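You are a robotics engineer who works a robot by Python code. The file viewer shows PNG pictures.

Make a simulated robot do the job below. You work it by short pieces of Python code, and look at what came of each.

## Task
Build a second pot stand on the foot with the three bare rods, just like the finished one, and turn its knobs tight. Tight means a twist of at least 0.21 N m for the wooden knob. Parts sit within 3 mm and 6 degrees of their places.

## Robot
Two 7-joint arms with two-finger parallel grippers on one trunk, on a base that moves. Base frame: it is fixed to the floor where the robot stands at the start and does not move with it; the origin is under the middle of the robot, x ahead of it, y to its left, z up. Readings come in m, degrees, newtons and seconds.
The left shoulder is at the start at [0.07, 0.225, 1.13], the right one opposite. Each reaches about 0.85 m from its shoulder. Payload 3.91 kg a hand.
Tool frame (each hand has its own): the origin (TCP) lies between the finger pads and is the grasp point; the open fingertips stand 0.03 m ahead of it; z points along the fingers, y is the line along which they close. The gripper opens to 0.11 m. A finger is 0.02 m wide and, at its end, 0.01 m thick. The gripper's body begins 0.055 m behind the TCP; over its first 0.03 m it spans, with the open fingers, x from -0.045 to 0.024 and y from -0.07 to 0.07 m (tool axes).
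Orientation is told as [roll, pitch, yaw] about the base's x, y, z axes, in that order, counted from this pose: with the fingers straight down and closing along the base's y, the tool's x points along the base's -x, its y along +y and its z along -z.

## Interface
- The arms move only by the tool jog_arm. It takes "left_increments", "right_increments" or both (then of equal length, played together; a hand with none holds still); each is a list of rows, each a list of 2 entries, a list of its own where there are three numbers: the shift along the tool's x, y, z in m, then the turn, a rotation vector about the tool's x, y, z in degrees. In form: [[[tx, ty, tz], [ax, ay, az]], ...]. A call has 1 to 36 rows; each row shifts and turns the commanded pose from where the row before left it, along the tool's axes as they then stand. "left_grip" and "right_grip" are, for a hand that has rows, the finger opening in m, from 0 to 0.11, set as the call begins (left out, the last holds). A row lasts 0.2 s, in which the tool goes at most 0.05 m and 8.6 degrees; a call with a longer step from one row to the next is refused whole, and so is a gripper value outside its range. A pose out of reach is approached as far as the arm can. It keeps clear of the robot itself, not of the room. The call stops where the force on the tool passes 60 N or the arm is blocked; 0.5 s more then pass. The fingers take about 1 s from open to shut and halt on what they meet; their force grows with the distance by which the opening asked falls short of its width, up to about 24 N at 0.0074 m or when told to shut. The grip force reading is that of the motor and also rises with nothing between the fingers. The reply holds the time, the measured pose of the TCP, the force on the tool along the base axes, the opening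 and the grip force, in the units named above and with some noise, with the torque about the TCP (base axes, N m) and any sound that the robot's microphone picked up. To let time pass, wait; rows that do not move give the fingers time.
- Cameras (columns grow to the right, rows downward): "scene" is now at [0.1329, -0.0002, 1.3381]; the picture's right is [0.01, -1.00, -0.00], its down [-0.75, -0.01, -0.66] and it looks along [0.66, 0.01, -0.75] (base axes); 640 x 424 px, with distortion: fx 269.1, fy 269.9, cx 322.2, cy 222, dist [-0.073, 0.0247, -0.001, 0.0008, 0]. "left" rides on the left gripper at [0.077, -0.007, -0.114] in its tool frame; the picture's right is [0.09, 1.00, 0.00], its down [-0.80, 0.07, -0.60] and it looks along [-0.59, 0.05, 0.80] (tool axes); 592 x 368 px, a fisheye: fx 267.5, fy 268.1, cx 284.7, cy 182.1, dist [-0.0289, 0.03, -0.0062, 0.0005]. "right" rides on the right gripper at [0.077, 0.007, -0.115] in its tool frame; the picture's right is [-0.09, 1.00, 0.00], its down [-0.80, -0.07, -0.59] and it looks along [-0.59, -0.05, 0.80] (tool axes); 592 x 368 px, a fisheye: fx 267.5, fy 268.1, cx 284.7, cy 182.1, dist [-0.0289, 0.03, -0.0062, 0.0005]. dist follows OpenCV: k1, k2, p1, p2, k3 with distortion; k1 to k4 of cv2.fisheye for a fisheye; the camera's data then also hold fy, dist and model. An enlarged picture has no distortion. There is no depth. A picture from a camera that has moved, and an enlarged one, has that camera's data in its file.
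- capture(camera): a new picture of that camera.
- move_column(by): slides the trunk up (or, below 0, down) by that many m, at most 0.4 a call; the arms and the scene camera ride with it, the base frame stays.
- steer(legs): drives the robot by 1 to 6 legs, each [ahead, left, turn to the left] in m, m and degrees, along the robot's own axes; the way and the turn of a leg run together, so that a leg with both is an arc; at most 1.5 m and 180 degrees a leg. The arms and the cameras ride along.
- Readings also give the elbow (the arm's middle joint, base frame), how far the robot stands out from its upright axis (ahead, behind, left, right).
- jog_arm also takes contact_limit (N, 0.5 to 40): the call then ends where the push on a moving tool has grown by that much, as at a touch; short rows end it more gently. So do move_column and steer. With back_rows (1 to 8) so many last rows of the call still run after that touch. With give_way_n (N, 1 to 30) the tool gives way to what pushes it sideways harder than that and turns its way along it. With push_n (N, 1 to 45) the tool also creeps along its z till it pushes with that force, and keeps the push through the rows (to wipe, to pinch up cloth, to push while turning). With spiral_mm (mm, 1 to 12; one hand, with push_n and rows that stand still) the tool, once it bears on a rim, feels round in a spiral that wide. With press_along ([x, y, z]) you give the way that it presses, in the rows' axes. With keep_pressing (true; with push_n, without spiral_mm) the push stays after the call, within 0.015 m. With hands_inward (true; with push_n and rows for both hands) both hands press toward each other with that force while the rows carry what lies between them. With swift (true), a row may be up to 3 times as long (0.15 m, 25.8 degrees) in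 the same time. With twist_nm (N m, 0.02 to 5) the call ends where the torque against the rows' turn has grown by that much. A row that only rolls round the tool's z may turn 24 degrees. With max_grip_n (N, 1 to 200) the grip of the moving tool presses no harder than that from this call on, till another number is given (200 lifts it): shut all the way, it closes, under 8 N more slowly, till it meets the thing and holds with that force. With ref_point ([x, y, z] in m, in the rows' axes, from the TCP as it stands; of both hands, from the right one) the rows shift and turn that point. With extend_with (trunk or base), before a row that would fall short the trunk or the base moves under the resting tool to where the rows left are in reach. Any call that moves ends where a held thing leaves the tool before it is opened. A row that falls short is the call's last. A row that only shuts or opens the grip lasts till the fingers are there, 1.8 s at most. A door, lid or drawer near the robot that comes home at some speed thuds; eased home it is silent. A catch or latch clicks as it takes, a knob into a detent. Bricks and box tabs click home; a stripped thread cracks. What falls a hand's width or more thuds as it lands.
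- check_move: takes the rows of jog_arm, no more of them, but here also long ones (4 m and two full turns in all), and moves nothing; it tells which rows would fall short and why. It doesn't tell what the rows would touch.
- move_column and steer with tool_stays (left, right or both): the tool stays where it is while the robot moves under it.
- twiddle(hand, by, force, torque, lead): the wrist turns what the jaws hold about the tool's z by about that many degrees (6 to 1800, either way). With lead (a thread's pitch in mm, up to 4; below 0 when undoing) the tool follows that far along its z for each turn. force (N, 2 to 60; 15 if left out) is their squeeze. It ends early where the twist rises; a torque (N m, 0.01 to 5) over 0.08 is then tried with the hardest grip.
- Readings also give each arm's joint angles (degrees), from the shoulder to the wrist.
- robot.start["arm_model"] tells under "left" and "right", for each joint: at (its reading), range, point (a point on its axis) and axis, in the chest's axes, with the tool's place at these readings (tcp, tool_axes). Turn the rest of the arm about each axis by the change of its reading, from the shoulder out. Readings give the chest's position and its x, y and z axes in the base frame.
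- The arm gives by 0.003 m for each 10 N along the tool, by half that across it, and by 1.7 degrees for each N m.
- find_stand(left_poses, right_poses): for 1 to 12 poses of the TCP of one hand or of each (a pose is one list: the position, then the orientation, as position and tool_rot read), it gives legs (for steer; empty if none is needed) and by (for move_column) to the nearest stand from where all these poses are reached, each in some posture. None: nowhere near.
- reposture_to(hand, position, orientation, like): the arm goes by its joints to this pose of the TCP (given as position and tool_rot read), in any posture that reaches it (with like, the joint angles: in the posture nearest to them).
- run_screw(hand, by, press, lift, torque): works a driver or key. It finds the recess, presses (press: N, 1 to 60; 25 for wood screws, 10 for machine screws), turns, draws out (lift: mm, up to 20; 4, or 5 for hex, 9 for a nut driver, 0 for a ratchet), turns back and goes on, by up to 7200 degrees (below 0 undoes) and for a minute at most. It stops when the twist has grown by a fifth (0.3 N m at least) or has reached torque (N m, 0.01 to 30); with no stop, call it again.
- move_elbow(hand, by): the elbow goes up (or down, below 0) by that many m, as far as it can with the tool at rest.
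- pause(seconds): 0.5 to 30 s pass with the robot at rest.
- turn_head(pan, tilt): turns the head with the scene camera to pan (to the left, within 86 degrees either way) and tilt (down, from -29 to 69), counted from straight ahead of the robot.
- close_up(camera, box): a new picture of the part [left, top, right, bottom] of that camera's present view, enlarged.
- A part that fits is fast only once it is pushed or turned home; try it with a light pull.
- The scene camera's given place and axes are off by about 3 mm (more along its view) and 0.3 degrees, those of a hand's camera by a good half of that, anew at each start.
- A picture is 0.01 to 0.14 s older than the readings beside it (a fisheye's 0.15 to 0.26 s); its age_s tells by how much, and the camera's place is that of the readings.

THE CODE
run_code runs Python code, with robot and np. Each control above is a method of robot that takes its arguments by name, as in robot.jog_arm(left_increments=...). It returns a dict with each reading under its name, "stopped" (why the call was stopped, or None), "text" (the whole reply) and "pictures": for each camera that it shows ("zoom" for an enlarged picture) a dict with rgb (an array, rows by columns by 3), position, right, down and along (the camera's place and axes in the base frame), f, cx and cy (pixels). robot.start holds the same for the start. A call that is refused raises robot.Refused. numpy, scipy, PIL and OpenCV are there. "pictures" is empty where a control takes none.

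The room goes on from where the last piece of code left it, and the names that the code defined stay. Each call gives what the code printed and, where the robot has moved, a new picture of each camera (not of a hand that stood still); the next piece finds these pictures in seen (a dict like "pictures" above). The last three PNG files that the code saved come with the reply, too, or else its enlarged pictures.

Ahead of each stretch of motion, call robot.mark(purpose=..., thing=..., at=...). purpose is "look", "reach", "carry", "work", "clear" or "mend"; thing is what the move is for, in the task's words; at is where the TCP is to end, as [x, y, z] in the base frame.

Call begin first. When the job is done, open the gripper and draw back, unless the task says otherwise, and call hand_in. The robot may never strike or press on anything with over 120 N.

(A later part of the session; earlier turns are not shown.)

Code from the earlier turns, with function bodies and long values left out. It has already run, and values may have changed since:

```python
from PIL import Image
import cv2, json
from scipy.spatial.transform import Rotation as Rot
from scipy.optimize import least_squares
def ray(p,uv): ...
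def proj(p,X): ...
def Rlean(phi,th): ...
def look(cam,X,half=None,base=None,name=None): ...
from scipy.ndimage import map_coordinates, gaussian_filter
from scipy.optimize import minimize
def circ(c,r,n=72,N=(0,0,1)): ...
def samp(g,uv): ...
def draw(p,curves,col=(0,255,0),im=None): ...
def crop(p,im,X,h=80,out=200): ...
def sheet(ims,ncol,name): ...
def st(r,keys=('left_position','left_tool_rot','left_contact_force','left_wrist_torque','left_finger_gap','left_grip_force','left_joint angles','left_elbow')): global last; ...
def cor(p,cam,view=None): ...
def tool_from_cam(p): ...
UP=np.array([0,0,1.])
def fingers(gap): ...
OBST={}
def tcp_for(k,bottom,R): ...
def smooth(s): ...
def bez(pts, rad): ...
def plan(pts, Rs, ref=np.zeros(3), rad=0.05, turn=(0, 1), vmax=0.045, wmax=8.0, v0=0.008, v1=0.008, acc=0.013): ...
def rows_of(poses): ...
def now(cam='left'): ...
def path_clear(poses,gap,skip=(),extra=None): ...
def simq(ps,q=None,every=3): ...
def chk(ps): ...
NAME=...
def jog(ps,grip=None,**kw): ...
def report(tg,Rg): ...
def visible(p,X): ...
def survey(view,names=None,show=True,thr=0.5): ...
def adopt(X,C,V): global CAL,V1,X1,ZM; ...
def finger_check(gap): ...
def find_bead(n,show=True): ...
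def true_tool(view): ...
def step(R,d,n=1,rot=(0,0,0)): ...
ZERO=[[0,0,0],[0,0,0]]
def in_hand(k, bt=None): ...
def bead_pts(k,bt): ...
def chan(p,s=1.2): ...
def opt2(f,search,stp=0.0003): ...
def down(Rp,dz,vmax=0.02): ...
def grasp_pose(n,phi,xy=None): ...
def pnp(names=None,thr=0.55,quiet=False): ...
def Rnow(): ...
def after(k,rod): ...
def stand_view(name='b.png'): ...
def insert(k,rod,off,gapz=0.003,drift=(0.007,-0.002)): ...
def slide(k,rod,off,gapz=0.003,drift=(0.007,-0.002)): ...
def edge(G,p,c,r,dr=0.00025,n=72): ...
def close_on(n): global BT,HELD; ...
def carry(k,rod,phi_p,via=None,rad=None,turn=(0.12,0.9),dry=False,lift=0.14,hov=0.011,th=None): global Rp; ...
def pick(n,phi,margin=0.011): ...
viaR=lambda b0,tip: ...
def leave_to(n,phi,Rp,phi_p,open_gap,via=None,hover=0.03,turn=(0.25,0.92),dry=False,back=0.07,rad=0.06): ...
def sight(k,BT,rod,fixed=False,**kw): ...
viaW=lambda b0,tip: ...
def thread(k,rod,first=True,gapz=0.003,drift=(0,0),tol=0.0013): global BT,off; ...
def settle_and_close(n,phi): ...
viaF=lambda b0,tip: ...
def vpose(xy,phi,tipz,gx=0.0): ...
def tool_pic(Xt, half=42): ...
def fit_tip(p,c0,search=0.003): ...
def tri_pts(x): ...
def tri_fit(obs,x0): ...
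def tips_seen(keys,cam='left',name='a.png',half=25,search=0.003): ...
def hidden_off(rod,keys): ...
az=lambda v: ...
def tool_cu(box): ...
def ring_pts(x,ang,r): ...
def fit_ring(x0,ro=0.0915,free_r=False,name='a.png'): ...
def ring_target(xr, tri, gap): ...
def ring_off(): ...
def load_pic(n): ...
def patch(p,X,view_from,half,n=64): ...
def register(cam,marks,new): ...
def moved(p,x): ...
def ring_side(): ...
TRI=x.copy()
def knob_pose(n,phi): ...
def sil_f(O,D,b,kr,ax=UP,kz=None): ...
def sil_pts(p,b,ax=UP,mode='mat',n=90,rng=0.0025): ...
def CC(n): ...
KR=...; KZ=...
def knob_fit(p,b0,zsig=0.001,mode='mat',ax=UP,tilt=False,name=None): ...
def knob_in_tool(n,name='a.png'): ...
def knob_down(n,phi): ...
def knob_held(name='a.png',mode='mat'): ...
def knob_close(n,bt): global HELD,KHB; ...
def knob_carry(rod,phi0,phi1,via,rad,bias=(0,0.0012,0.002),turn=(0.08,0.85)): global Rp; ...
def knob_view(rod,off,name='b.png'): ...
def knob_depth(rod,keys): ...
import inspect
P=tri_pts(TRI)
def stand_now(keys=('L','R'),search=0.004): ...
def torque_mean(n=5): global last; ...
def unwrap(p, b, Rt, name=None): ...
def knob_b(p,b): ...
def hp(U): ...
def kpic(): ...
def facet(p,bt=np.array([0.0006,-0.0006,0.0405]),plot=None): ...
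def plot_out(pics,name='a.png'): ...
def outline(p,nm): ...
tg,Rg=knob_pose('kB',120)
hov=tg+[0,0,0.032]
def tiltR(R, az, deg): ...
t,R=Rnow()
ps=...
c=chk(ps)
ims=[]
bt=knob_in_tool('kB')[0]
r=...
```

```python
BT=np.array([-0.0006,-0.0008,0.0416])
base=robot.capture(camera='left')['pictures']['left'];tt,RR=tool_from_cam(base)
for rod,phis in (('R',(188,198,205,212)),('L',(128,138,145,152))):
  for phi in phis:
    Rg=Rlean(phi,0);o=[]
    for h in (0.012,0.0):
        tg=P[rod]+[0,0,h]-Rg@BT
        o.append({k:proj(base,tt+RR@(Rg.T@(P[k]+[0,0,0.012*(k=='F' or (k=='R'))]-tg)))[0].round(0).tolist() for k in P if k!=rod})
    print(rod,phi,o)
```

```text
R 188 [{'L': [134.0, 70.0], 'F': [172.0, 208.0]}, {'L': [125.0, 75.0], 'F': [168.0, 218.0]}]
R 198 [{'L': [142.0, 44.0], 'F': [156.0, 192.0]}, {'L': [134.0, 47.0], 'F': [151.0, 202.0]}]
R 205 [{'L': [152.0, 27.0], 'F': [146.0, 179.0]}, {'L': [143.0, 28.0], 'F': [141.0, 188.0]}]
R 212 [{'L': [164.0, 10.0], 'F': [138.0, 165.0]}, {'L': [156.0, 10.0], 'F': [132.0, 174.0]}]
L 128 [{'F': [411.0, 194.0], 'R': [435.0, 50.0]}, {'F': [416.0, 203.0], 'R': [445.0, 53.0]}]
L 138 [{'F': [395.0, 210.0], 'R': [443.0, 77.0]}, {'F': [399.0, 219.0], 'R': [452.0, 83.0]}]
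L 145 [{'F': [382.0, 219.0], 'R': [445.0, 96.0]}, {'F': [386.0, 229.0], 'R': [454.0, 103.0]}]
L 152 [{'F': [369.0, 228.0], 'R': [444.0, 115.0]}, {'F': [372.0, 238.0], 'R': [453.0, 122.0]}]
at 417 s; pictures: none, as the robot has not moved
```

```python
via=lambda b0,tip:[b0+[0,0,0.045],np.array([0.62,-0.01,0.85]),np.array([0.695,-0.165,0.99])]
ps=knob_carry('R',120,205,via,[(0.02,0.05),0.08,0.06],bias=(0,0.0018,0.002),turn=(0.1,0.85))
```

```text
21 5peg 15peg 33peg 47peg 53peg 49xb 47xb 59xb 86xb 104new 98new 74new 56new 44new 44new 41kno 42kno 34R 24R 16R
every row is in reach
t 422.8 stopped: None | position=[0.7444, -0.3713, 1.012] tool_rot=[0.2, 0.1, -155.1] contact_force=[-0.3, 0.8, 1.1] wrist_torque=[-0.02, -0.02, 0.01] finger_gap=0.0285 grip_force=23.8 joint angles=[114.7, 7.3, -119.3, 71.7, -72.6, 31.0, 10.1] elbow=[0.5738, -0.1295, 1.3287]
cam-pose err mm [0.59 1.48 2.75] deg [-0.22 -0.34 -0.1 ] | reading err [0.51 2.37 1.8 ] [-0.14 -0.18 -0.1 ]
at 423 s; pictures: scene, left
```

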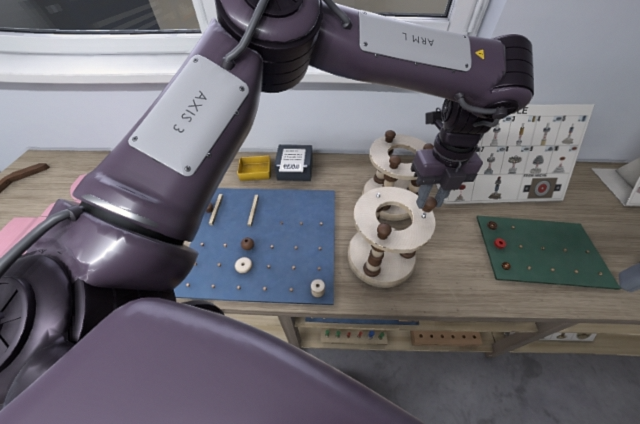

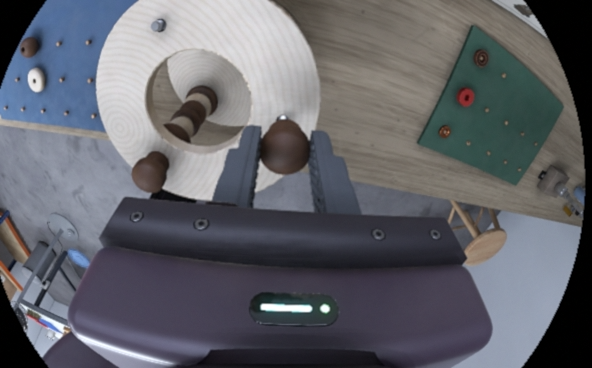

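```python
KDEP=0.0073
def stand_fit(tips,knobs,name='a.png',x0=None):
    x=(TRI if x0 is None else x0).copy();base=robot.capture(camera='left')['pictures']['left'];P0=tri_pts(x);ims=[];T=[];K=[]
    for k in tips:
        p=cor(look('left',P0[k],25,base),'left');c,s=fit_tip(p,P0[k],0.003);T.append((k,)+tuple(ray(p,proj(p,c)[0])));print(k,((c-P0[k])*1000).round(2),round(s,2))
        ims.append(crop(p,draw(p,[circ(c,0.003,12)],(255,0,0)),c,100,400))
    for k in knobs:
        p=cor(look('left',P0[k]+[0,0,0.011],34,base),'left');b=P0[k]-[0,0,KDEP]
        for rng in (0.004,0.002,0.0012):
            uv,D=sil_pts(p,b,UP,'any',120,rng);O=np.tile(p['position'],(len(D),1));z0=P0[k][2]-KDEP
            o=least_squares(lambda y:np.r_[sil_f(O,D,y,KR)/0.0003,(y[2]-z0)/0.0001],b,loss='cauchy',x_scale=0.001);b=o.x
        print(k,'knob',((b-P0[k])*1000).round(2),len(D),round(o.cost,1))
        c=b+[0,0,0.012];o_=np.array(p['position']);K.append((k,o_,(c-o_)/np.linalg.norm(c-o_)))
        im=draw(p,[circ(b+[0,0,z],r_,30) for z,r_ in zip(KZ[[0,2,4,6]],KR[[0,2,4,6]])])
        for q in uv: cv2.circle(im,(int(q[0]),int(q[1])),2,(255,0,0),-1)
        ims.append(cv2.resize(im,(400,400)))
    def res(y):
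        Q=tri_pts(y);r=[]
        for L_,dz in ((T,0),(K,0.012-KDEP)):
            for k,o,d in L_:
                v=Q[k]+[0,0,dz]-o;r+=list((v-d*(v@d))/0.0002)
        return np.r_[r,(y[:3]-x[:3])/[0.003,0.003,0.0012],(y[3]-x[3])/0.01]
    o=least_squares(res,x,x_scale=[.001,.001,.001,.01]);sheet(ims,len(ims),name)
    print('stand',((o.x-TRI)*[1000,1000,1000,57.3]).round(2),round(o.cost,2));return o.x,base
def rod_off(rod,tips,knobs):
    x,base=stand_fit(tips,knobs);tt,RR=tool_from_cam(base);o=tri_pts(x)[rod]-(tt+RR@BT);print('off',(o*1000).round(2));return o
bh,ah=knob_held('c.png','any')
off=rod_off('R',['L'],['F']);knob_view('R',off)
```

```text
held [-0.57 -0.92 41.76] axis deg [-0.04  0.35] 116 13.9
L [ 1.61 -1.85  0.  ] 0.41
F knob [ 1.94  3.55 -7.25] 107 5.4
stand [-0.93  1.2  -2.34 -2.44] 11.93
off [ -4.46  -2.72 -19.08]
at 423 s; pictures: c.png, a.png, b.png
```

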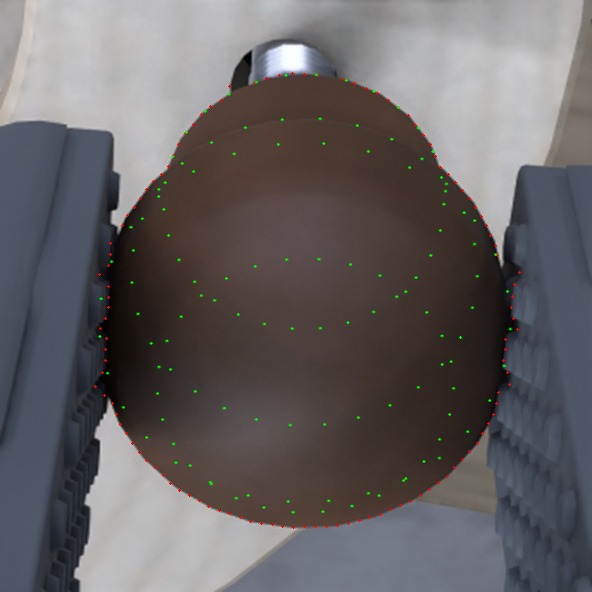

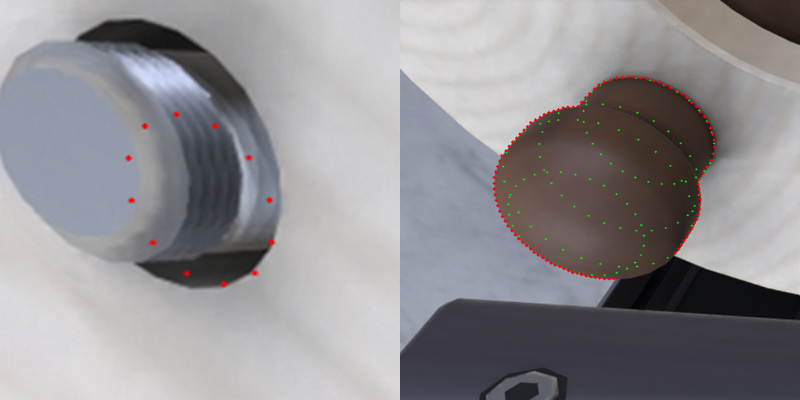

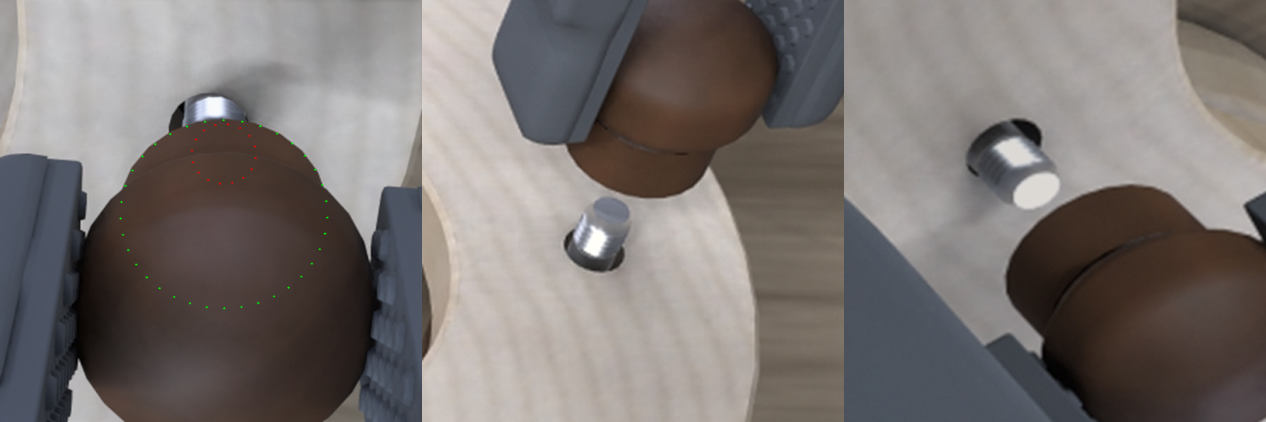

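```python
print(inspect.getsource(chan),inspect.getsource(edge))
x0=TRI+[0.002,0.0038,0,0]
_ft=fit_tip
def fit_tip2(p,c0,search=0.003): return _ft(p,c0,min(search,0.0016))
fit_tip=fit_tip2
x,base=stand_fit(['L'],['F'],x0=x0);tt,RR=tool_from_cam(base);off=tri_pts(x)['R']-(tt+RR@BT);print(off*1000);knob_view('R',off)
```

```text
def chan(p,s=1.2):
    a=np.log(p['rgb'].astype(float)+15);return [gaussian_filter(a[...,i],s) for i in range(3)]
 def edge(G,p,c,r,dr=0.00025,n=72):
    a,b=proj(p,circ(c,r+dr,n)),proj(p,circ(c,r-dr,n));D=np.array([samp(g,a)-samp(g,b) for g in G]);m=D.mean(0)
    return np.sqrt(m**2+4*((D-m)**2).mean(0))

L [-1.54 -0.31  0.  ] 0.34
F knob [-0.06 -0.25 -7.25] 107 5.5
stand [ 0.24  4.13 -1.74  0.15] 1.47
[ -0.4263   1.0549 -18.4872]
at 423 s; pictures: a.png, b.png
```

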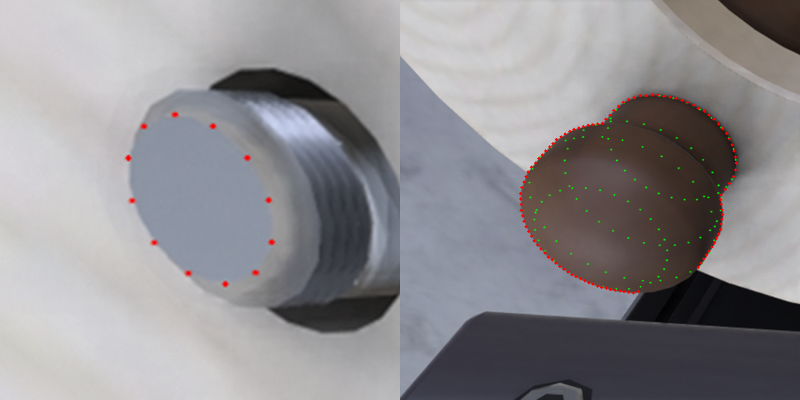

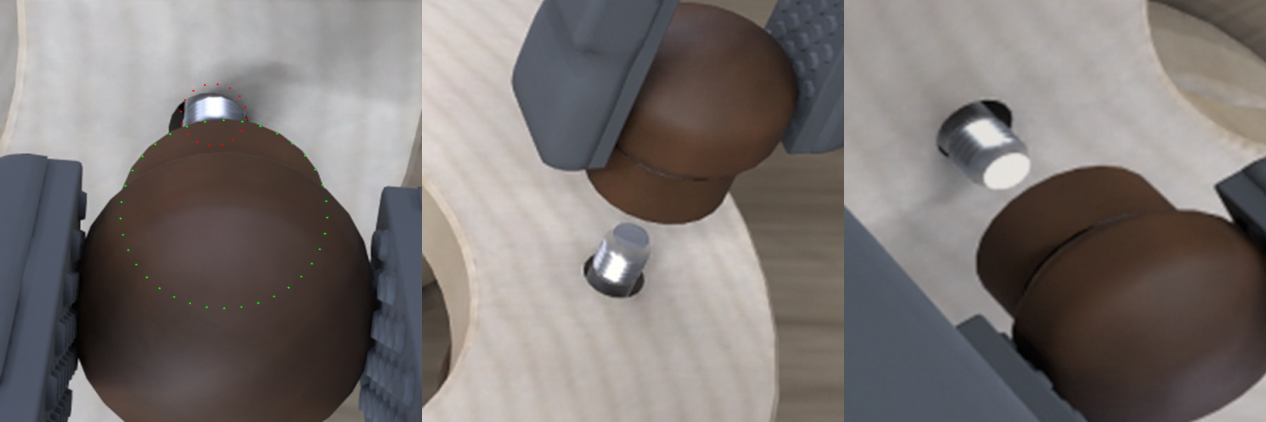

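```python
def side_off(rod,gap0,xy0=(0,0),name='c.png',cams=('scene','right')):
    A=[];y=[];ims=[]
    for cam in cams:
        base=robot.capture(camera=cam)['pictures'][cam];p=cor(look(cam,P[rod]+[0,0,0.015],22 if cam=='right' else 20,base),cam);o_=np.array(p['position'])
        c,s=_ft(p,P[rod]+SIDE0.get(cam,0),0.003);d=(c-o_)/np.linalg.norm(c-o_);b=c+[xy0[0],xy0[1],gap0]
        for rng in (0.004,0.002,0.001):
            uv,D=sil_pts(p,b,UP,'any',160,rng)
            # keep only the stem's outline, which no finger hides
            Q=[ (o_+q*((b[2]-o_[2])/q[2])) for q in D];m=np.array([abs(np.linalg.norm((q-b)[:2])-0.0112)<rng+0.0005 for q in Q]) if rng>0.0015 else np.ones(len(D),bool)
            D=D[m];uv=uv[m];O=np.tile(o_,(len(D),1));b0=b.copy()
            o=least_squares(lambda y_:np.r_[sil_f(O,D,y_,KR)/0.0002,(y_-b0)@d/0.0001],b,loss='cauchy',x_scale=0.001);b=o.x
        Pm=np.eye(3)-np.outer(d,d);A.append(Pm);y.append(Pm@(c-b));print(cam,((c-P[rod])*1000).round(2),round(s,2),len(D),round(o.cost,1),((c-b)*1000).round(2))
        im=draw(p,[circ(b+[0,0,z],r_,30) for z,r_ in zip(KZ[[0,4]],KR[[0,4]])]);im=draw(p,[circ(c,0.003,12)],(0,0,255),im=im)
        for q in uv: cv2.circle(im,(int(q[0]),int(q[1])),1,(255,0,0),-1)
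        ims.append(crop(p,im,c+[0,0,0.015],210,630))
    Image.fromarray(np.hstack(ims)).save(name)
    o,res,_,_=np.linalg.lstsq(np.vstack(A),np.concatenate(y),rcond=None);print('side off',(o*1000).round(2),'res',(np.sqrt(res)*1000).round(2));return o
SIDE0={}
so=side_off('R',0.0165)
```

```text
scene [-0.4   1.13  0.  ] 0.28 74 19.0 [  0.01  -0.78 -16.41]
right [-1.05  1.96  0.  ] 0.42 124 30.9 [  0.22   0.55 -16.05]
side off [ -1.44  -0.45 -14.51] res [0.35]
at 423 s; pictures: c.png
```

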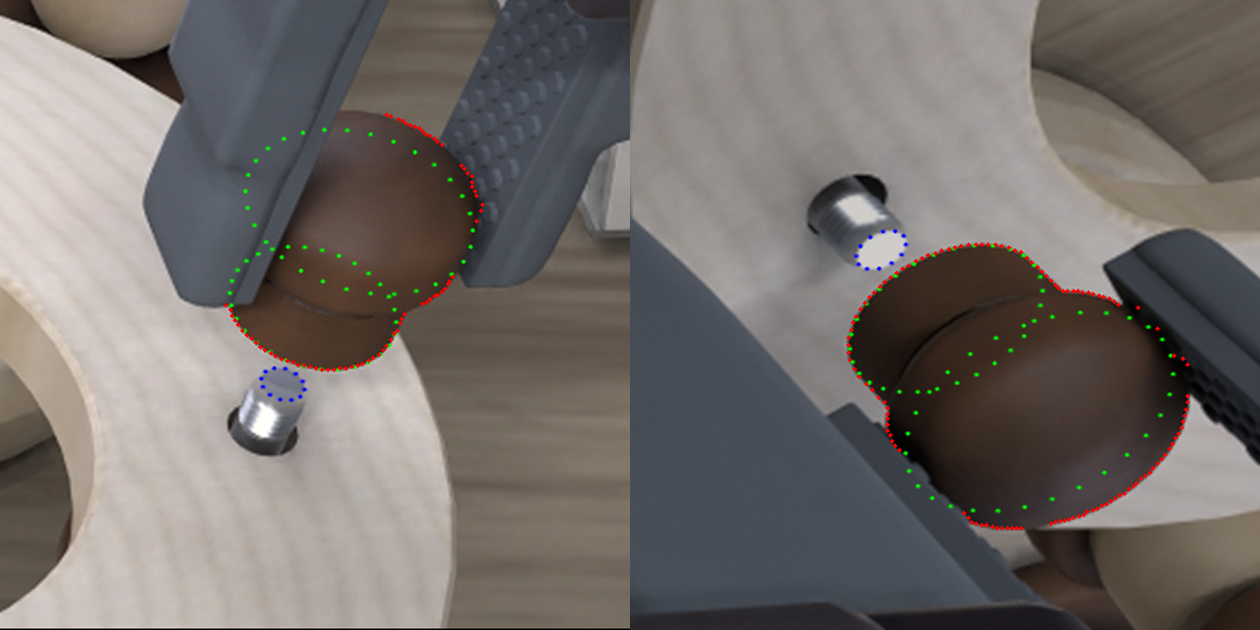

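```python
best=np.array([-0.0008,0.0002,-0.0152]);fit0=off.copy();xs0=x.copy()
def side_rel(rod,bguess,ref='L',cams=('scene','right'),name='c.png'):
    # held knob against a bare tip in the still side cameras; returns per camera (direction, knob - tip)
    out={};ims=[]
    for cam in cams:
        base=robot.capture(camera=cam)['pictures'][cam];p=cor(look(cam,P[rod]+[0,0,0.012],22 if cam=='right' else 20,base),cam);o_=np.array(p['position'])
        pr=cor(look(cam,P[ref],14,base),cam);c,s=_ft(pr,P[ref]+[0,0.001,0],0.003)
        b=bguess+(c-P[ref]);d=(b-o_)/np.linalg.norm(b-o_)
        for rng in (0.003,0.002,0.001):
            uv,D=sil_pts(p,b,UP,'any',160,rng);O=np.tile(o_,(len(D),1));b0=b.copy()
            o=least_squares(lambda y_:np.r_[sil_f(O,D,y_,KR)/0.0002,(y_-b0)@d/0.0001],b,loss='cauchy',x_scale=0.001);b=o.x
        out[cam]=(d,b-c);print(cam,((c-P[ref])*1000).round(2),round(s,2),len(D),round(o.cost,1))
        im=draw(p,[circ(b+[0,0,z],r_,30) for z,r_ in zip(KZ[[0,4]],KR[[0,4]])]);ims.append(crop(p,im,b+[0,0,0.005],180,500));ims.append(crop(pr,draw(pr,[circ(c,0.003,12)],(255,0,0)),c,80,500)[:,100:400])
    Image.fromarray(np.hstack(ims)).save(name);return out
rel0=side_rel('R',P['R']-best)
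t,R=Rnow();Rp=Rlean(205,0)
rows=step(R,[best[0]*0.8,best[1]*0.8,-0.0112],3,Rot.from_matrix(R.T@Rp).as_rotvec(degrees=True)*[0,0,1])
r=jog(rows+[ZERO,ZERO])
x,base=stand_fit(['L'],['F'],x0=xs0);tt,RR=tool_from_cam(base);off=tri_pts(x)['R']-(tt+RR@BT);print('hand cam',((off-fit0+best)*1000).round(2),'raw',(off*1000).round(2))
rel1=side_rel('R',P['R']+[0,0,0.004],name='b.png')
for cam in rel1:
    d=rel1[cam][0];o=best-(rel1[cam][1]-rel0[cam][1]);print(cam,[((o+d*(-g-o[2])/d[2])*1000).round(2).tolist() for g in (0.003,0.004,0.005)])
```

```text
scene [-0.28  1.    0.  ] 0.39 76 23.4
right [-0.84  2.03  0.  ] 0.35 127 32.5
t 423.9 stopped: None | position=[0.7435, -0.3737, 1.001] tool_rot=[0.1, 0.1, -155.1] contact_force=[-0.2, 0.1, -0.4] wrist_torque=[0.04, -0.03, 0.0] finger_gap=0.0285 grip_force=24.0 joint angles=[113.6, 7.4, -119.4, 72.2, -71.8, 29.8, 10.7] elbow=[0.5745, -0.1312, 1.3239]
L [-1.2 -2.1  0. ] 0.35
F knob [ 1.11 -3.12 -4.51] 91 9.2
stand [-0.73  1.69 -1.2   0.27] 0.52
hand cam [-0.46 -1.34 -4.8 ] raw [-0.09 -0.48 -8.09]
scene [-0.3  1.   0. ] 0.39 67 22.5
right [-0.74  1.85  0.  ] 0.35 126 27.8
scene [[-0.76, 0.43, -3.0], [0.19, 0.24, -4.0], [1.15, 0.05, -5.0]]
right [[-1.79, -1.89, -3.0], [-0.92, -1.31, -4.0], [-0.04, -0.73, -5.0]]
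at 424 s; pictures: scene, left, c.png, a.png, b.png
```

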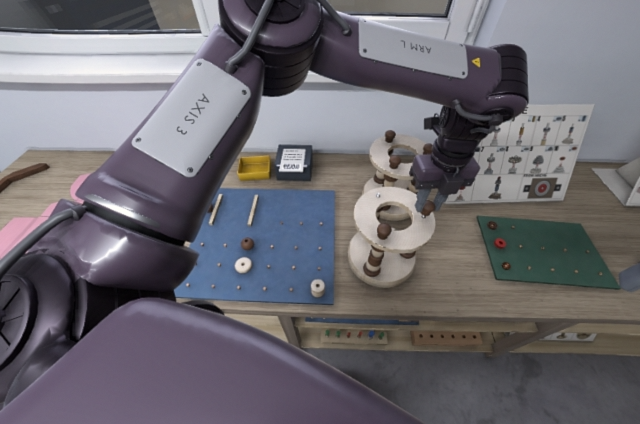

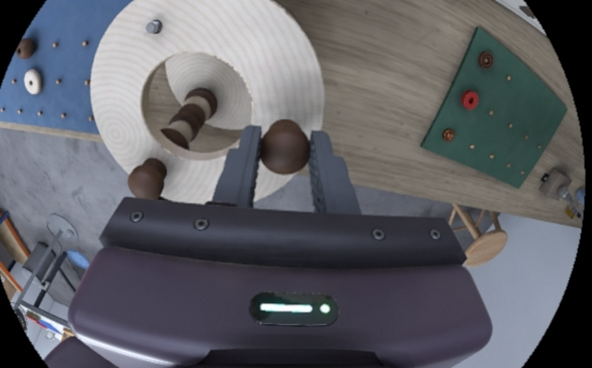

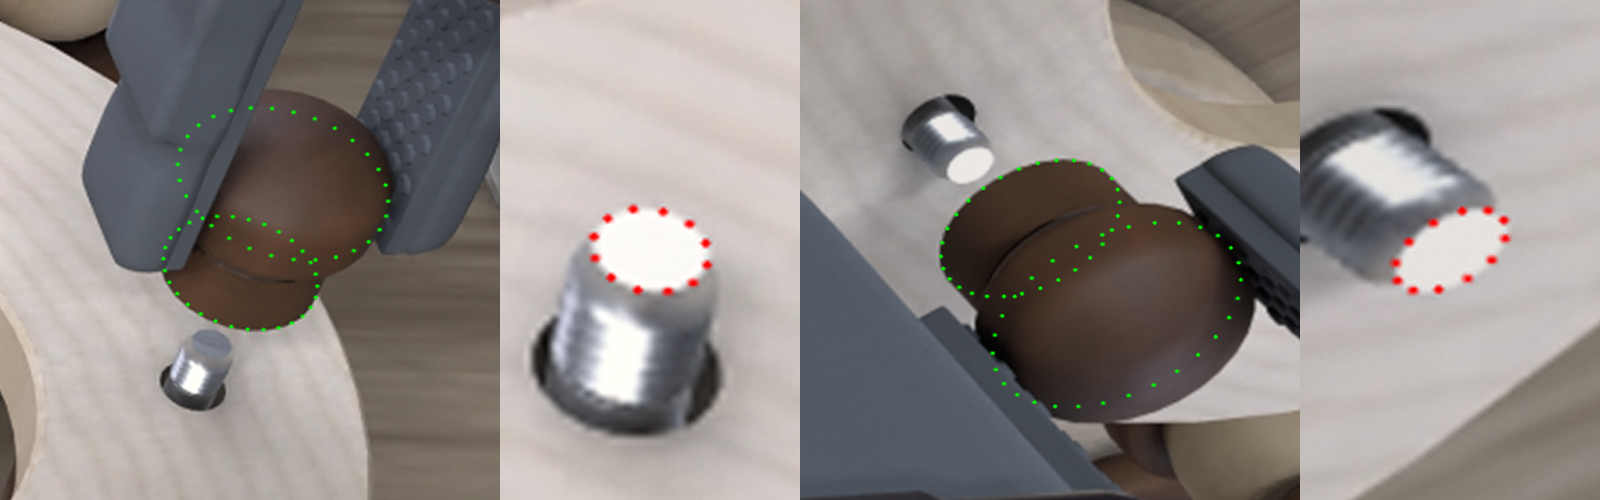

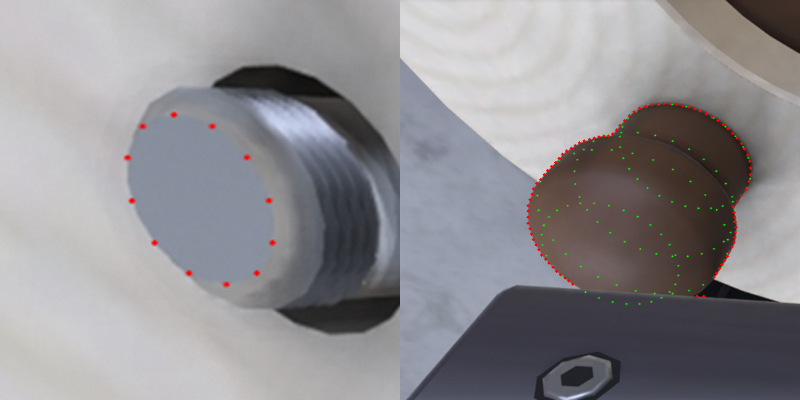

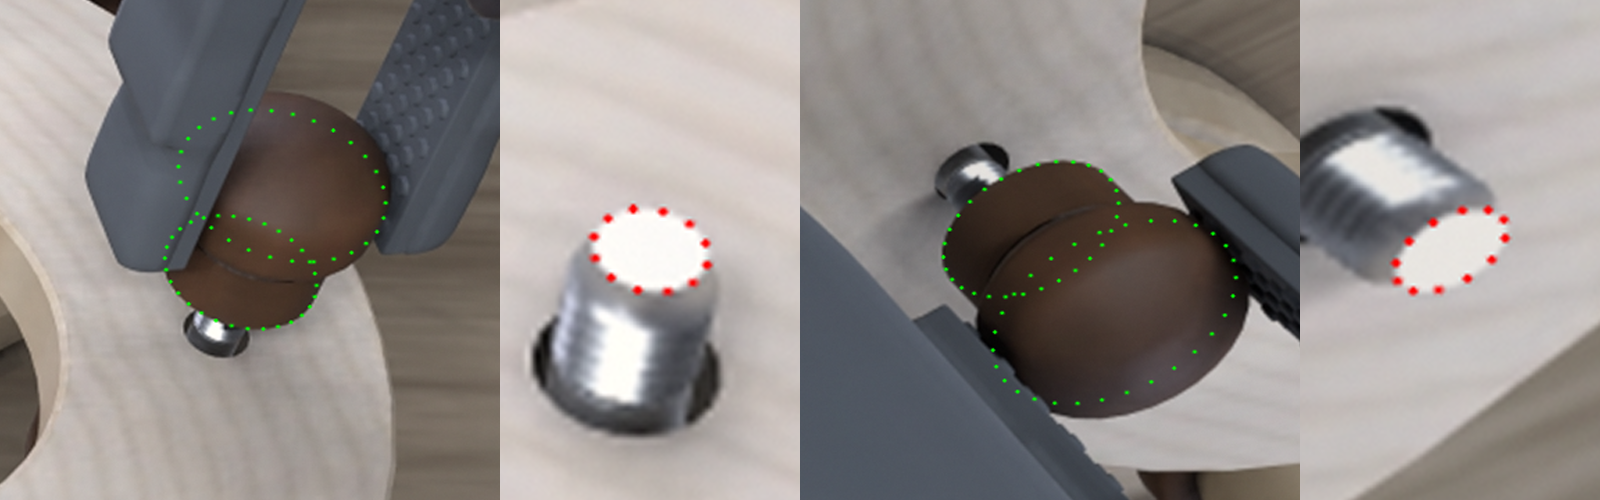

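```python
def side_edge(rod,gap,ref='L',cams=('scene','right'),name='b.png',refc=None):
    A=[];y=[];ims=[]
    for cam in cams:
        base=robot.capture(camera=cam)['pictures'][cam];p=cor(look(cam,P[rod]+[0,0,gap],16,base),cam);o_=np.array(p['position'])
        if refc is None:
            pr=cor(look(cam,P[ref],14,base),cam);c,s=_ft(pr,P[ref]+[0,0.001,0],0.003);tip=P[rod]+c-P[ref]
        else: tip=refc(cam,base)
        g=gaussian_filter(np.log(p['rgb'].astype(float)[...,2]+10),1.0);b=tip+[0,0,gap];az=np.arctan2(*(o_-b)[[1,0]]);aa=az+np.radians(np.linspace(-88,88,60));U=np.c_[np.cos(aa),np.sin(aa),0*aa]
        def sc(x):
            q=b+[x[0],x[1],0];d=samp(g,proj(p,q+U*0.0115))-samp(g,proj(p,q+U*0.0109));return -np.mean(np.sign(d)*np.sqrt(abs(d)))
        s=np.arange(-0.004,0.0041,0.0003);x0=np.array(min((sc([u,v]),u,v) for u in s for v in s)[1:])
        x=minimize(sc,x0,method='Nelder-Mead',options=dict(initial_simplex=np.r_[[x0],x0+0.0002*np.eye(2)],xatol=1e-5)).x;b=b+[x[0],x[1],0]
        d=(b-o_)/np.linalg.norm(b-o_);o=tip-b;lat=np.array([-d[1],d[0],0])/np.hypot(d[0],d[1])
        print(cam,'off at this gap',(o*1000).round(2),'lateral',round(o@lat*1000,2),'dir',d.round(2),round(-sc(x),2))
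        Pm=np.eye(3)-np.outer(d,d);A.append(Pm);y.append(Pm@o)
        im=draw(p,[b+U*0.0112]);im=draw(p,[circ(tip,0.003,12),circ(tip-[0,0,0.0088],0.004,20)],(255,0,0),im=im);ims.append(crop(p,im,b,170,680))
    Image.fromarray(np.hstack(ims)).save(name)
    o,res,_,_=np.linalg.lstsq(np.vstack(A),np.concatenate(y),rcond=None);print('side off',(o*1000).round(2),'res',(np.sqrt(res)*1000).round(2));return o
so=side_edge('R',0.0042)
```

```text
scene off at this gap [ 0.26 -0.74 -4.2 ] lateral -0.67 dir [ 0.68 -0.13 -0.72] 0.38
right off at this gap [-0.08 -1.05 -4.2 ] lateral -0.83 dir [ 0.6   0.4  -0.69] 0.4
side off [ 0.39 -0.79 -4.54] res [0.19]
at 424 s; pictures: b.png
```

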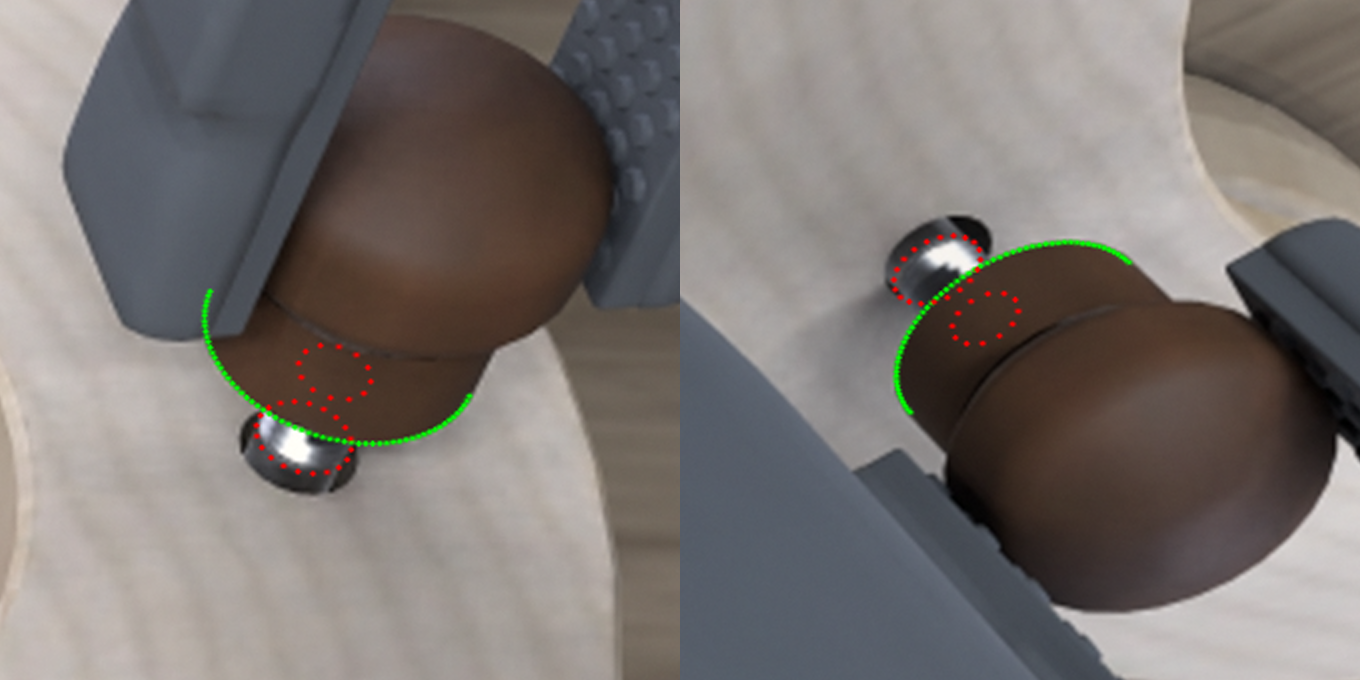

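```python
t,R=Rnow()
rows=step(R,[0,-0.0008,-0.0015],1)+step(R,[0,0,-0.007],7)
r=jog(rows,contact_limit=3);print(r.get('left_mean force'))
so=side_edge('R',-0.0013)
```

```text
t 426.4 stopped: stopped in row 8 (left hand): the force on the tool changed by as much as was asked; the commanded pose now lies on the row's line, as far along as the tool got | position=[0.7442, -0.3739, 0.9926] tool_rot=[0.2, 0.1, -155.1] contact_force=[0.0, 2.0, -1.0] wrist_torque=[0.09, -0.03, -0.02] finger_gap=0.0285 grip_force=24.6 joint angles=[112.7, 7.1, -119.6, 71.8, -71.3, 29.2, 10.9] elbow=[0.5775, -0.131, 1.3164]
None
scene off at this gap [ 2.63 -0.56  1.3 ] lateral -0.04 dir [ 0.68 -0.13 -0.72] 0.25
right off at this gap [2.73 1.7  1.3 ] lateral -0.08 dir [ 0.6   0.39 -0.7 ] 0.3
side off [ 0.04 -0.02  4.24] res [0.17]
at 426 s; pictures: scene, left, b.png
```

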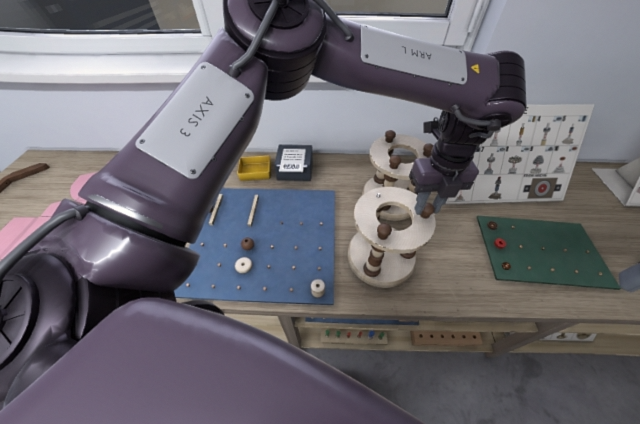

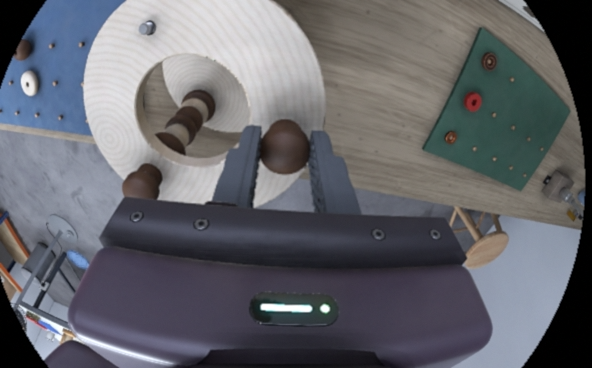

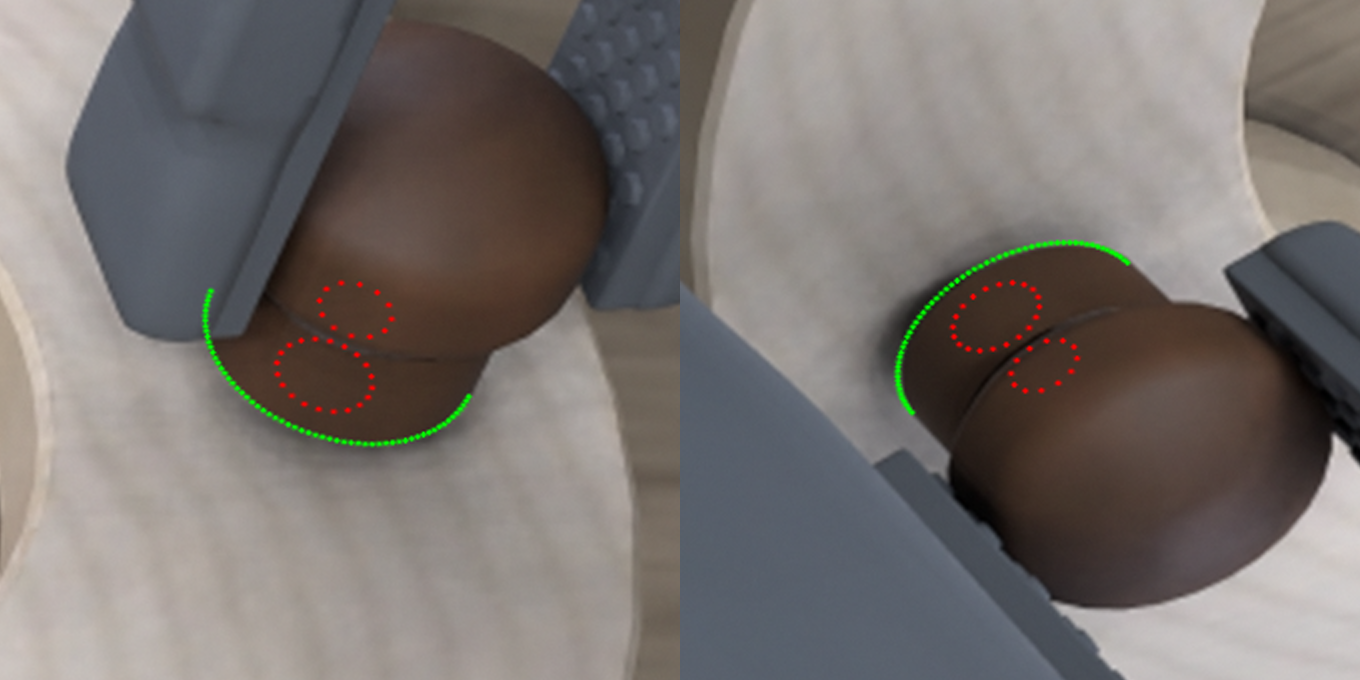

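```python
robot.mark(purpose='work',thing=NAME['k'],at=[0.7442,-0.3739,0.988])
r=st(robot.twiddle(hand='left',by=1620,force=15,torque=0.26,lead=1.25));print({k:r[k] for k in ('fingers rolled','strokes')});print(r['text'][-300:])
```

```text
t 486.0 stopped: None | position=[0.7414, -0.3737, 0.9906] tool_rot=[-0.7, 0.5, 24.2] contact_force=[0.2, -0.4, 0.2] wrist_torque=[-0.01, -0.02, 0.0] finger_gap=0.0443 grip_force=0.0 joint angles=[117.8, 5.3, -128.3, 75.4, -60.9, 35.3, -163.3] elbow=[0.5691, -0.1376, 1.3435]
{'fingers rolled': 1080.0, 'strokes': 7}
up): [-0.707, 0.233]
robot x, y, heading: [0.1849, -0.3009, -12.0]
stands out: [0.616, 0.265, 0.313, 0.48]
chest position: [0.1858, -0.2999, 1.2118]
chest axes: [[0.9773, -0.2117, -0.004], [0.2117, 0.9773, 0.001], [0.0037, -0.0018, 1.0]]
head pan, tilt: [32.0, 52.0]
fingers rolled: 1080.0
strokes: 7
at 486 s; pictures: scene, left
```

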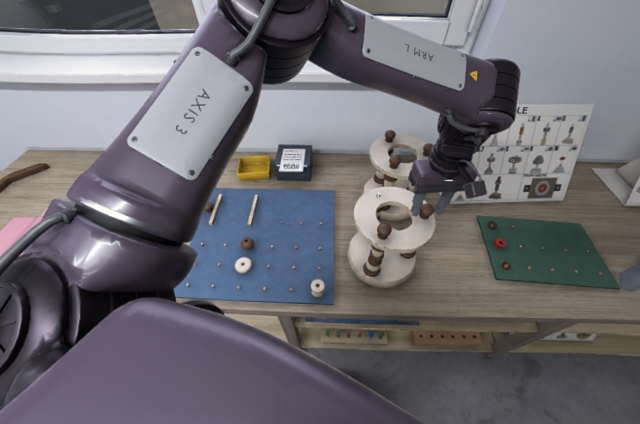

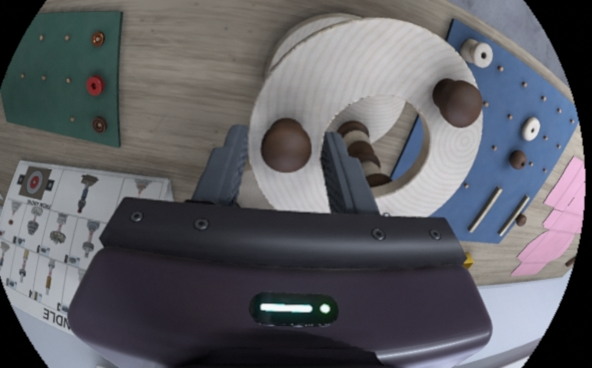

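```python
print(r['text'][:200])
so=side_edge('R',-0.007)
so=side_edge('F',-0.008,name='c.png')
def knob_in_hand(rod,depth,name='a.png'):
    base=robot.capture(camera='left')['pictures']['left'];tt,RR=tool_from_cam(base);b=P[rod]-[0,0,depth]
    p=cor(look('left',b+[0,0,0.018],40,base),'left')
    for rng in (0.004,0.002,0.0012):
        uv,D=sil_pts(p,b,UP,'any',120,rng);O=np.tile(p['position'],(len(D),1));z0=P[rod][2]-depth
        o=least_squares(lambda y:np.r_[sil_f(O,D,y,KR)/0.0003,(y[2]-z0)/0.0015],b,loss='cauchy',x_scale=0.001);b=o.x
    bt=RR.T@(b-tt);print('knob bottom in tool',(bt*1000).round(2),len(D),round(o.cost,1),'axis in tool',np.degrees(RR.T@UP)[:2].round(1))
    Image.fromarray(draw(p,[circ(b+[0,0,z],r_,30) for z,r_ in zip(KZ[[0,2,4,6]],KR[[0,2,4,6]])])).save(name);return bt
bt=knob_in_hand('R',0.007)
```

```text
time: 486.0
left_position: [0.7414, -0.3737, 0.9906]
left_tool_rot: [-0.7, 0.5, 24.2]
left_contact_force: [0.2, -0.4, 0.2]
left_mean force: [-0.65, 0.43, -0.17]
left_wrist_torque: [-0.01, -0.02, 0.0]

scene off at this gap [ 0.88 -0.26  7.  ] lateral -0.09 dir [ 0.68 -0.13 -0.73] 0.48
right off at this gap [0.98 0.5  7.  ] lateral -0.13 dir [ 0.6   0.39 -0.7 ] 0.49
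side off [ 0.06 -0.09  7.98] res [0.1]
scene off at this gap [ 0.58 -0.58  8.  ] lateral -0.56 dir [ 0.6  -0.01 -0.8 ] 0.46
right off at this gap [0.67 0.52 8.  ] lateral -0.2 dir [ 0.44  0.55 -0.71] 0.59
side off [-0.26 -0.54  9.29] res [0.15]
knob bottom in tool [ 0.16  0.16 42.52] 120 3.8 axis in tool [ 0.5 -0.8]
at 486 s; pictures: b.png, c.png, a.png
```

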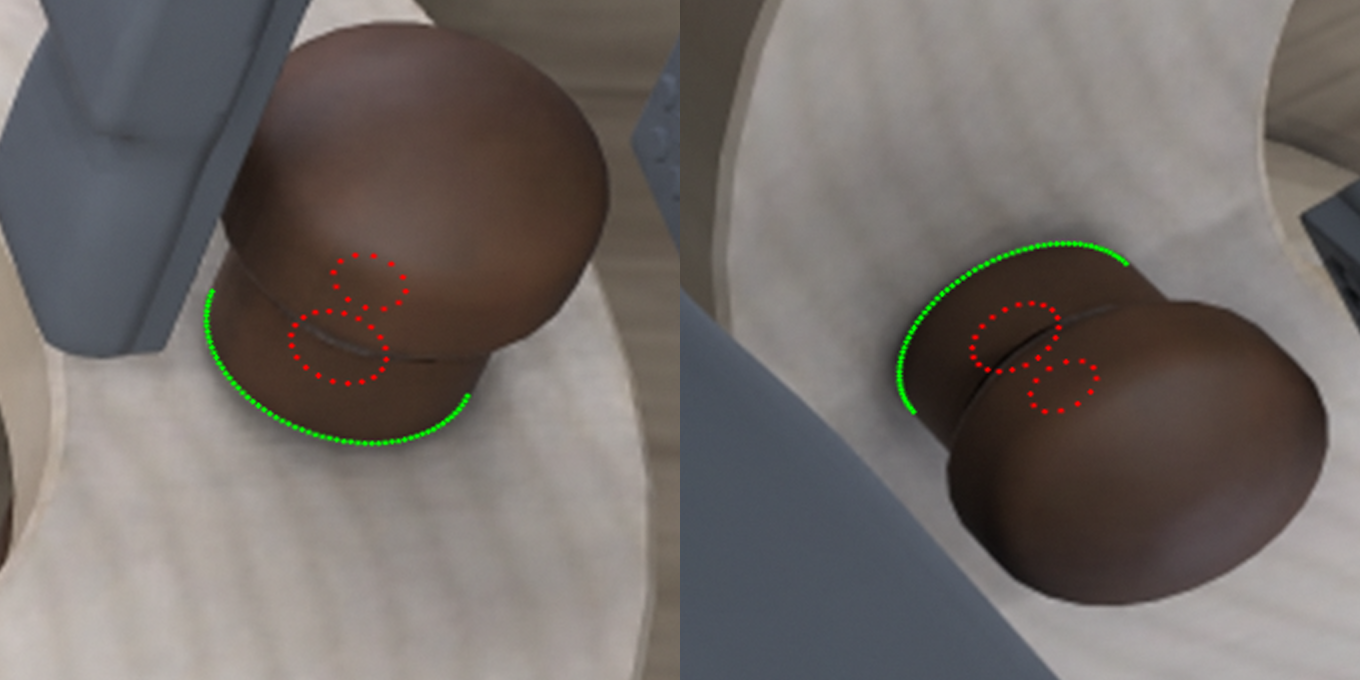

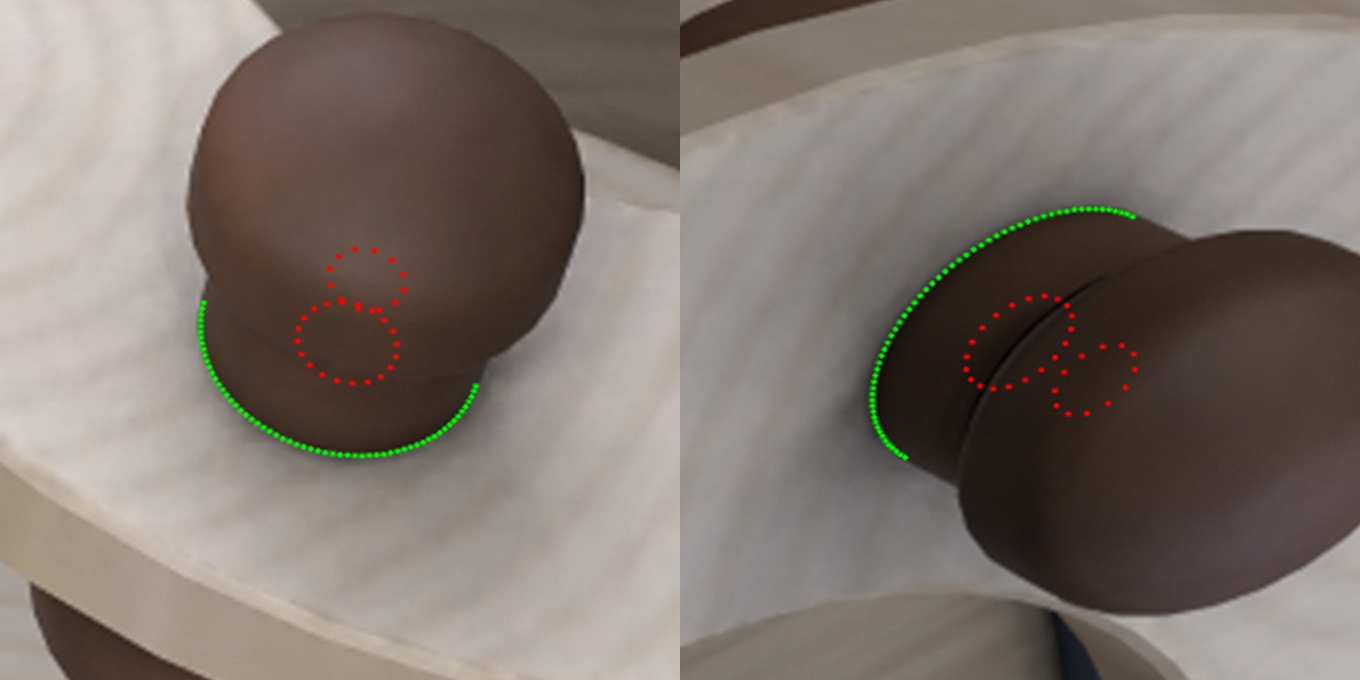

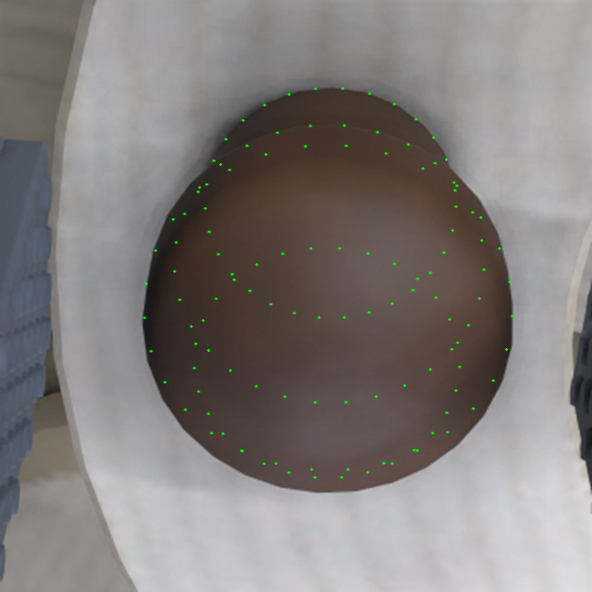

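```python
r=st(robot.twiddle(hand='left',by=480,force=15,torque=0.26,lead=1.25));print({k:r[k] for k in ('fingers rolled','strokes')});print(r['text'][-200:])
so=side_edge('R',-0.009)
stand_now(('L',),search=0.003)
```

```text
t 528.7 stopped: the twist at the wrist rose to the torque asked for | position=[0.7414, -0.374, 0.9882] tool_rot=[1.0, -0.2, -164.0] contact_force=[-0.2, -0.5, -0.5] wrist_torque=[0.04, 0.0, -0.03] finger_gap=0.0444 grip_force=0.0 joint angles=[102.2, 10.9, -102.2, 68.0, -84.2, 14.9, -5.1] elbow=[0.5927, -0.1137, 1.2724]
{'fingers rolled': 361.0, 'strokes': 5}
[[0.9773, -0.2117, -0.004], [0.2117, 0.9773, 0.0008], [0.0037, -0.0017, 1.0]]
head pan, tilt: [32.0, 52.0]
fingers rolled: 361.0
strokes: 5
stopped: the twist at the wrist rose to the torque asked for
scene off at this gap [ 0.24 -0.19  9.  ] lateral -0.14 dir [ 0.67 -0.13 -0.73] 0.74
right off at this gap [ 0.17 -0.18  9.  ] lateral -0.24 dir [ 0.59  0.39 -0.7 ] 0.74
side off [ 0.18 -0.18  9.03] res [0.04]
L [-0.85  1.45  0.  ] 0.35
moved mm {'L': [-1.3, -0.7, 0.0]}
at 529 s; pictures: scene, left, b.png
```

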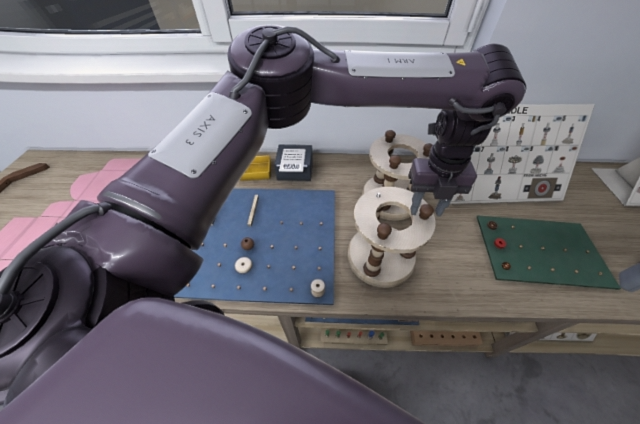

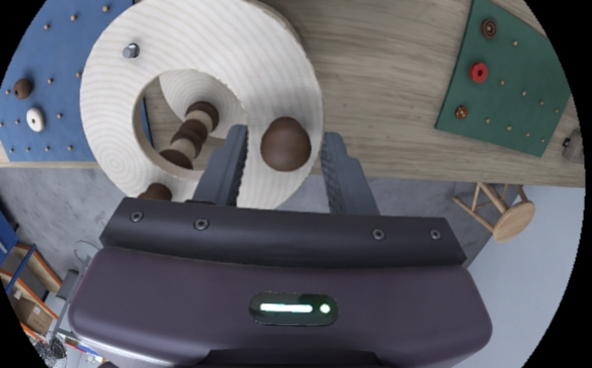

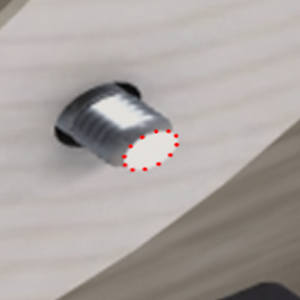

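```python
bt=knob_in_hand('R',0.009)
def kpic():
    base=robot.capture(camera='left')['pictures']['left'];tt,RR=tool_from_cam(base)
    return look('left',tt+RR@np.array([0.0006,-0.0006,0.026]),33,base)
if abs(bt[0])<0.0013 and abs(bt[1]+0.0006)<0.0013:
    r=jog([ZERO,ZERO],0.0,max_grip_n=200);k0=kpic();y0=r['left_tool_rot'][2]
    r=jog([[[0,0,0],[0,0,1.5]]]*4);k1=kpic();print('turned',y0-r['left_tool_rot'][2])
    plot_out([k0,k1]);stand_now(('L',),search=0.003)
```

```text
knob bottom in tool [ 1.08 -0.75 42.26] 120 3.4 axis in tool [-0.2  1. ]
t 529.7 stopped: None | position=[0.7411, -0.3745, 0.9885] tool_rot=[1.0, -0.4, -164.0] contact_force=[-2.2, 0.4, -0.1] wrist_torque=[0.01, 0.0, 0.0] finger_gap=0.0284 grip_force=24.0 joint angles=[102.1, 10.9, -102.1, 67.9, -84.2, 15.0, -5.1] elbow=[0.5909, -0.1176, 1.2726]
t 530.9 stopped: None | position=[0.7413, -0.3743, 0.9885] tool_rot=[1.0, 0.1, -169.2] contact_force=[0.5, -0.5, 0.5] wrist_torque=[-0.02, -0.01, 0.26] finger_gap=0.0284 grip_force=23.8 joint angles=[106.7, 10.3, -109.6, 70.7, -78.4, 20.8, -7.1] elbow=[0.5875, -0.1213, 1.291]
turned 5.199999999999989
L [0.   1.92 0.  ] 0.35
moved mm {'L': [-0.5, -0.3, 0.0]}
at 531 s; pictures: scene, left, a.png, b.png
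```

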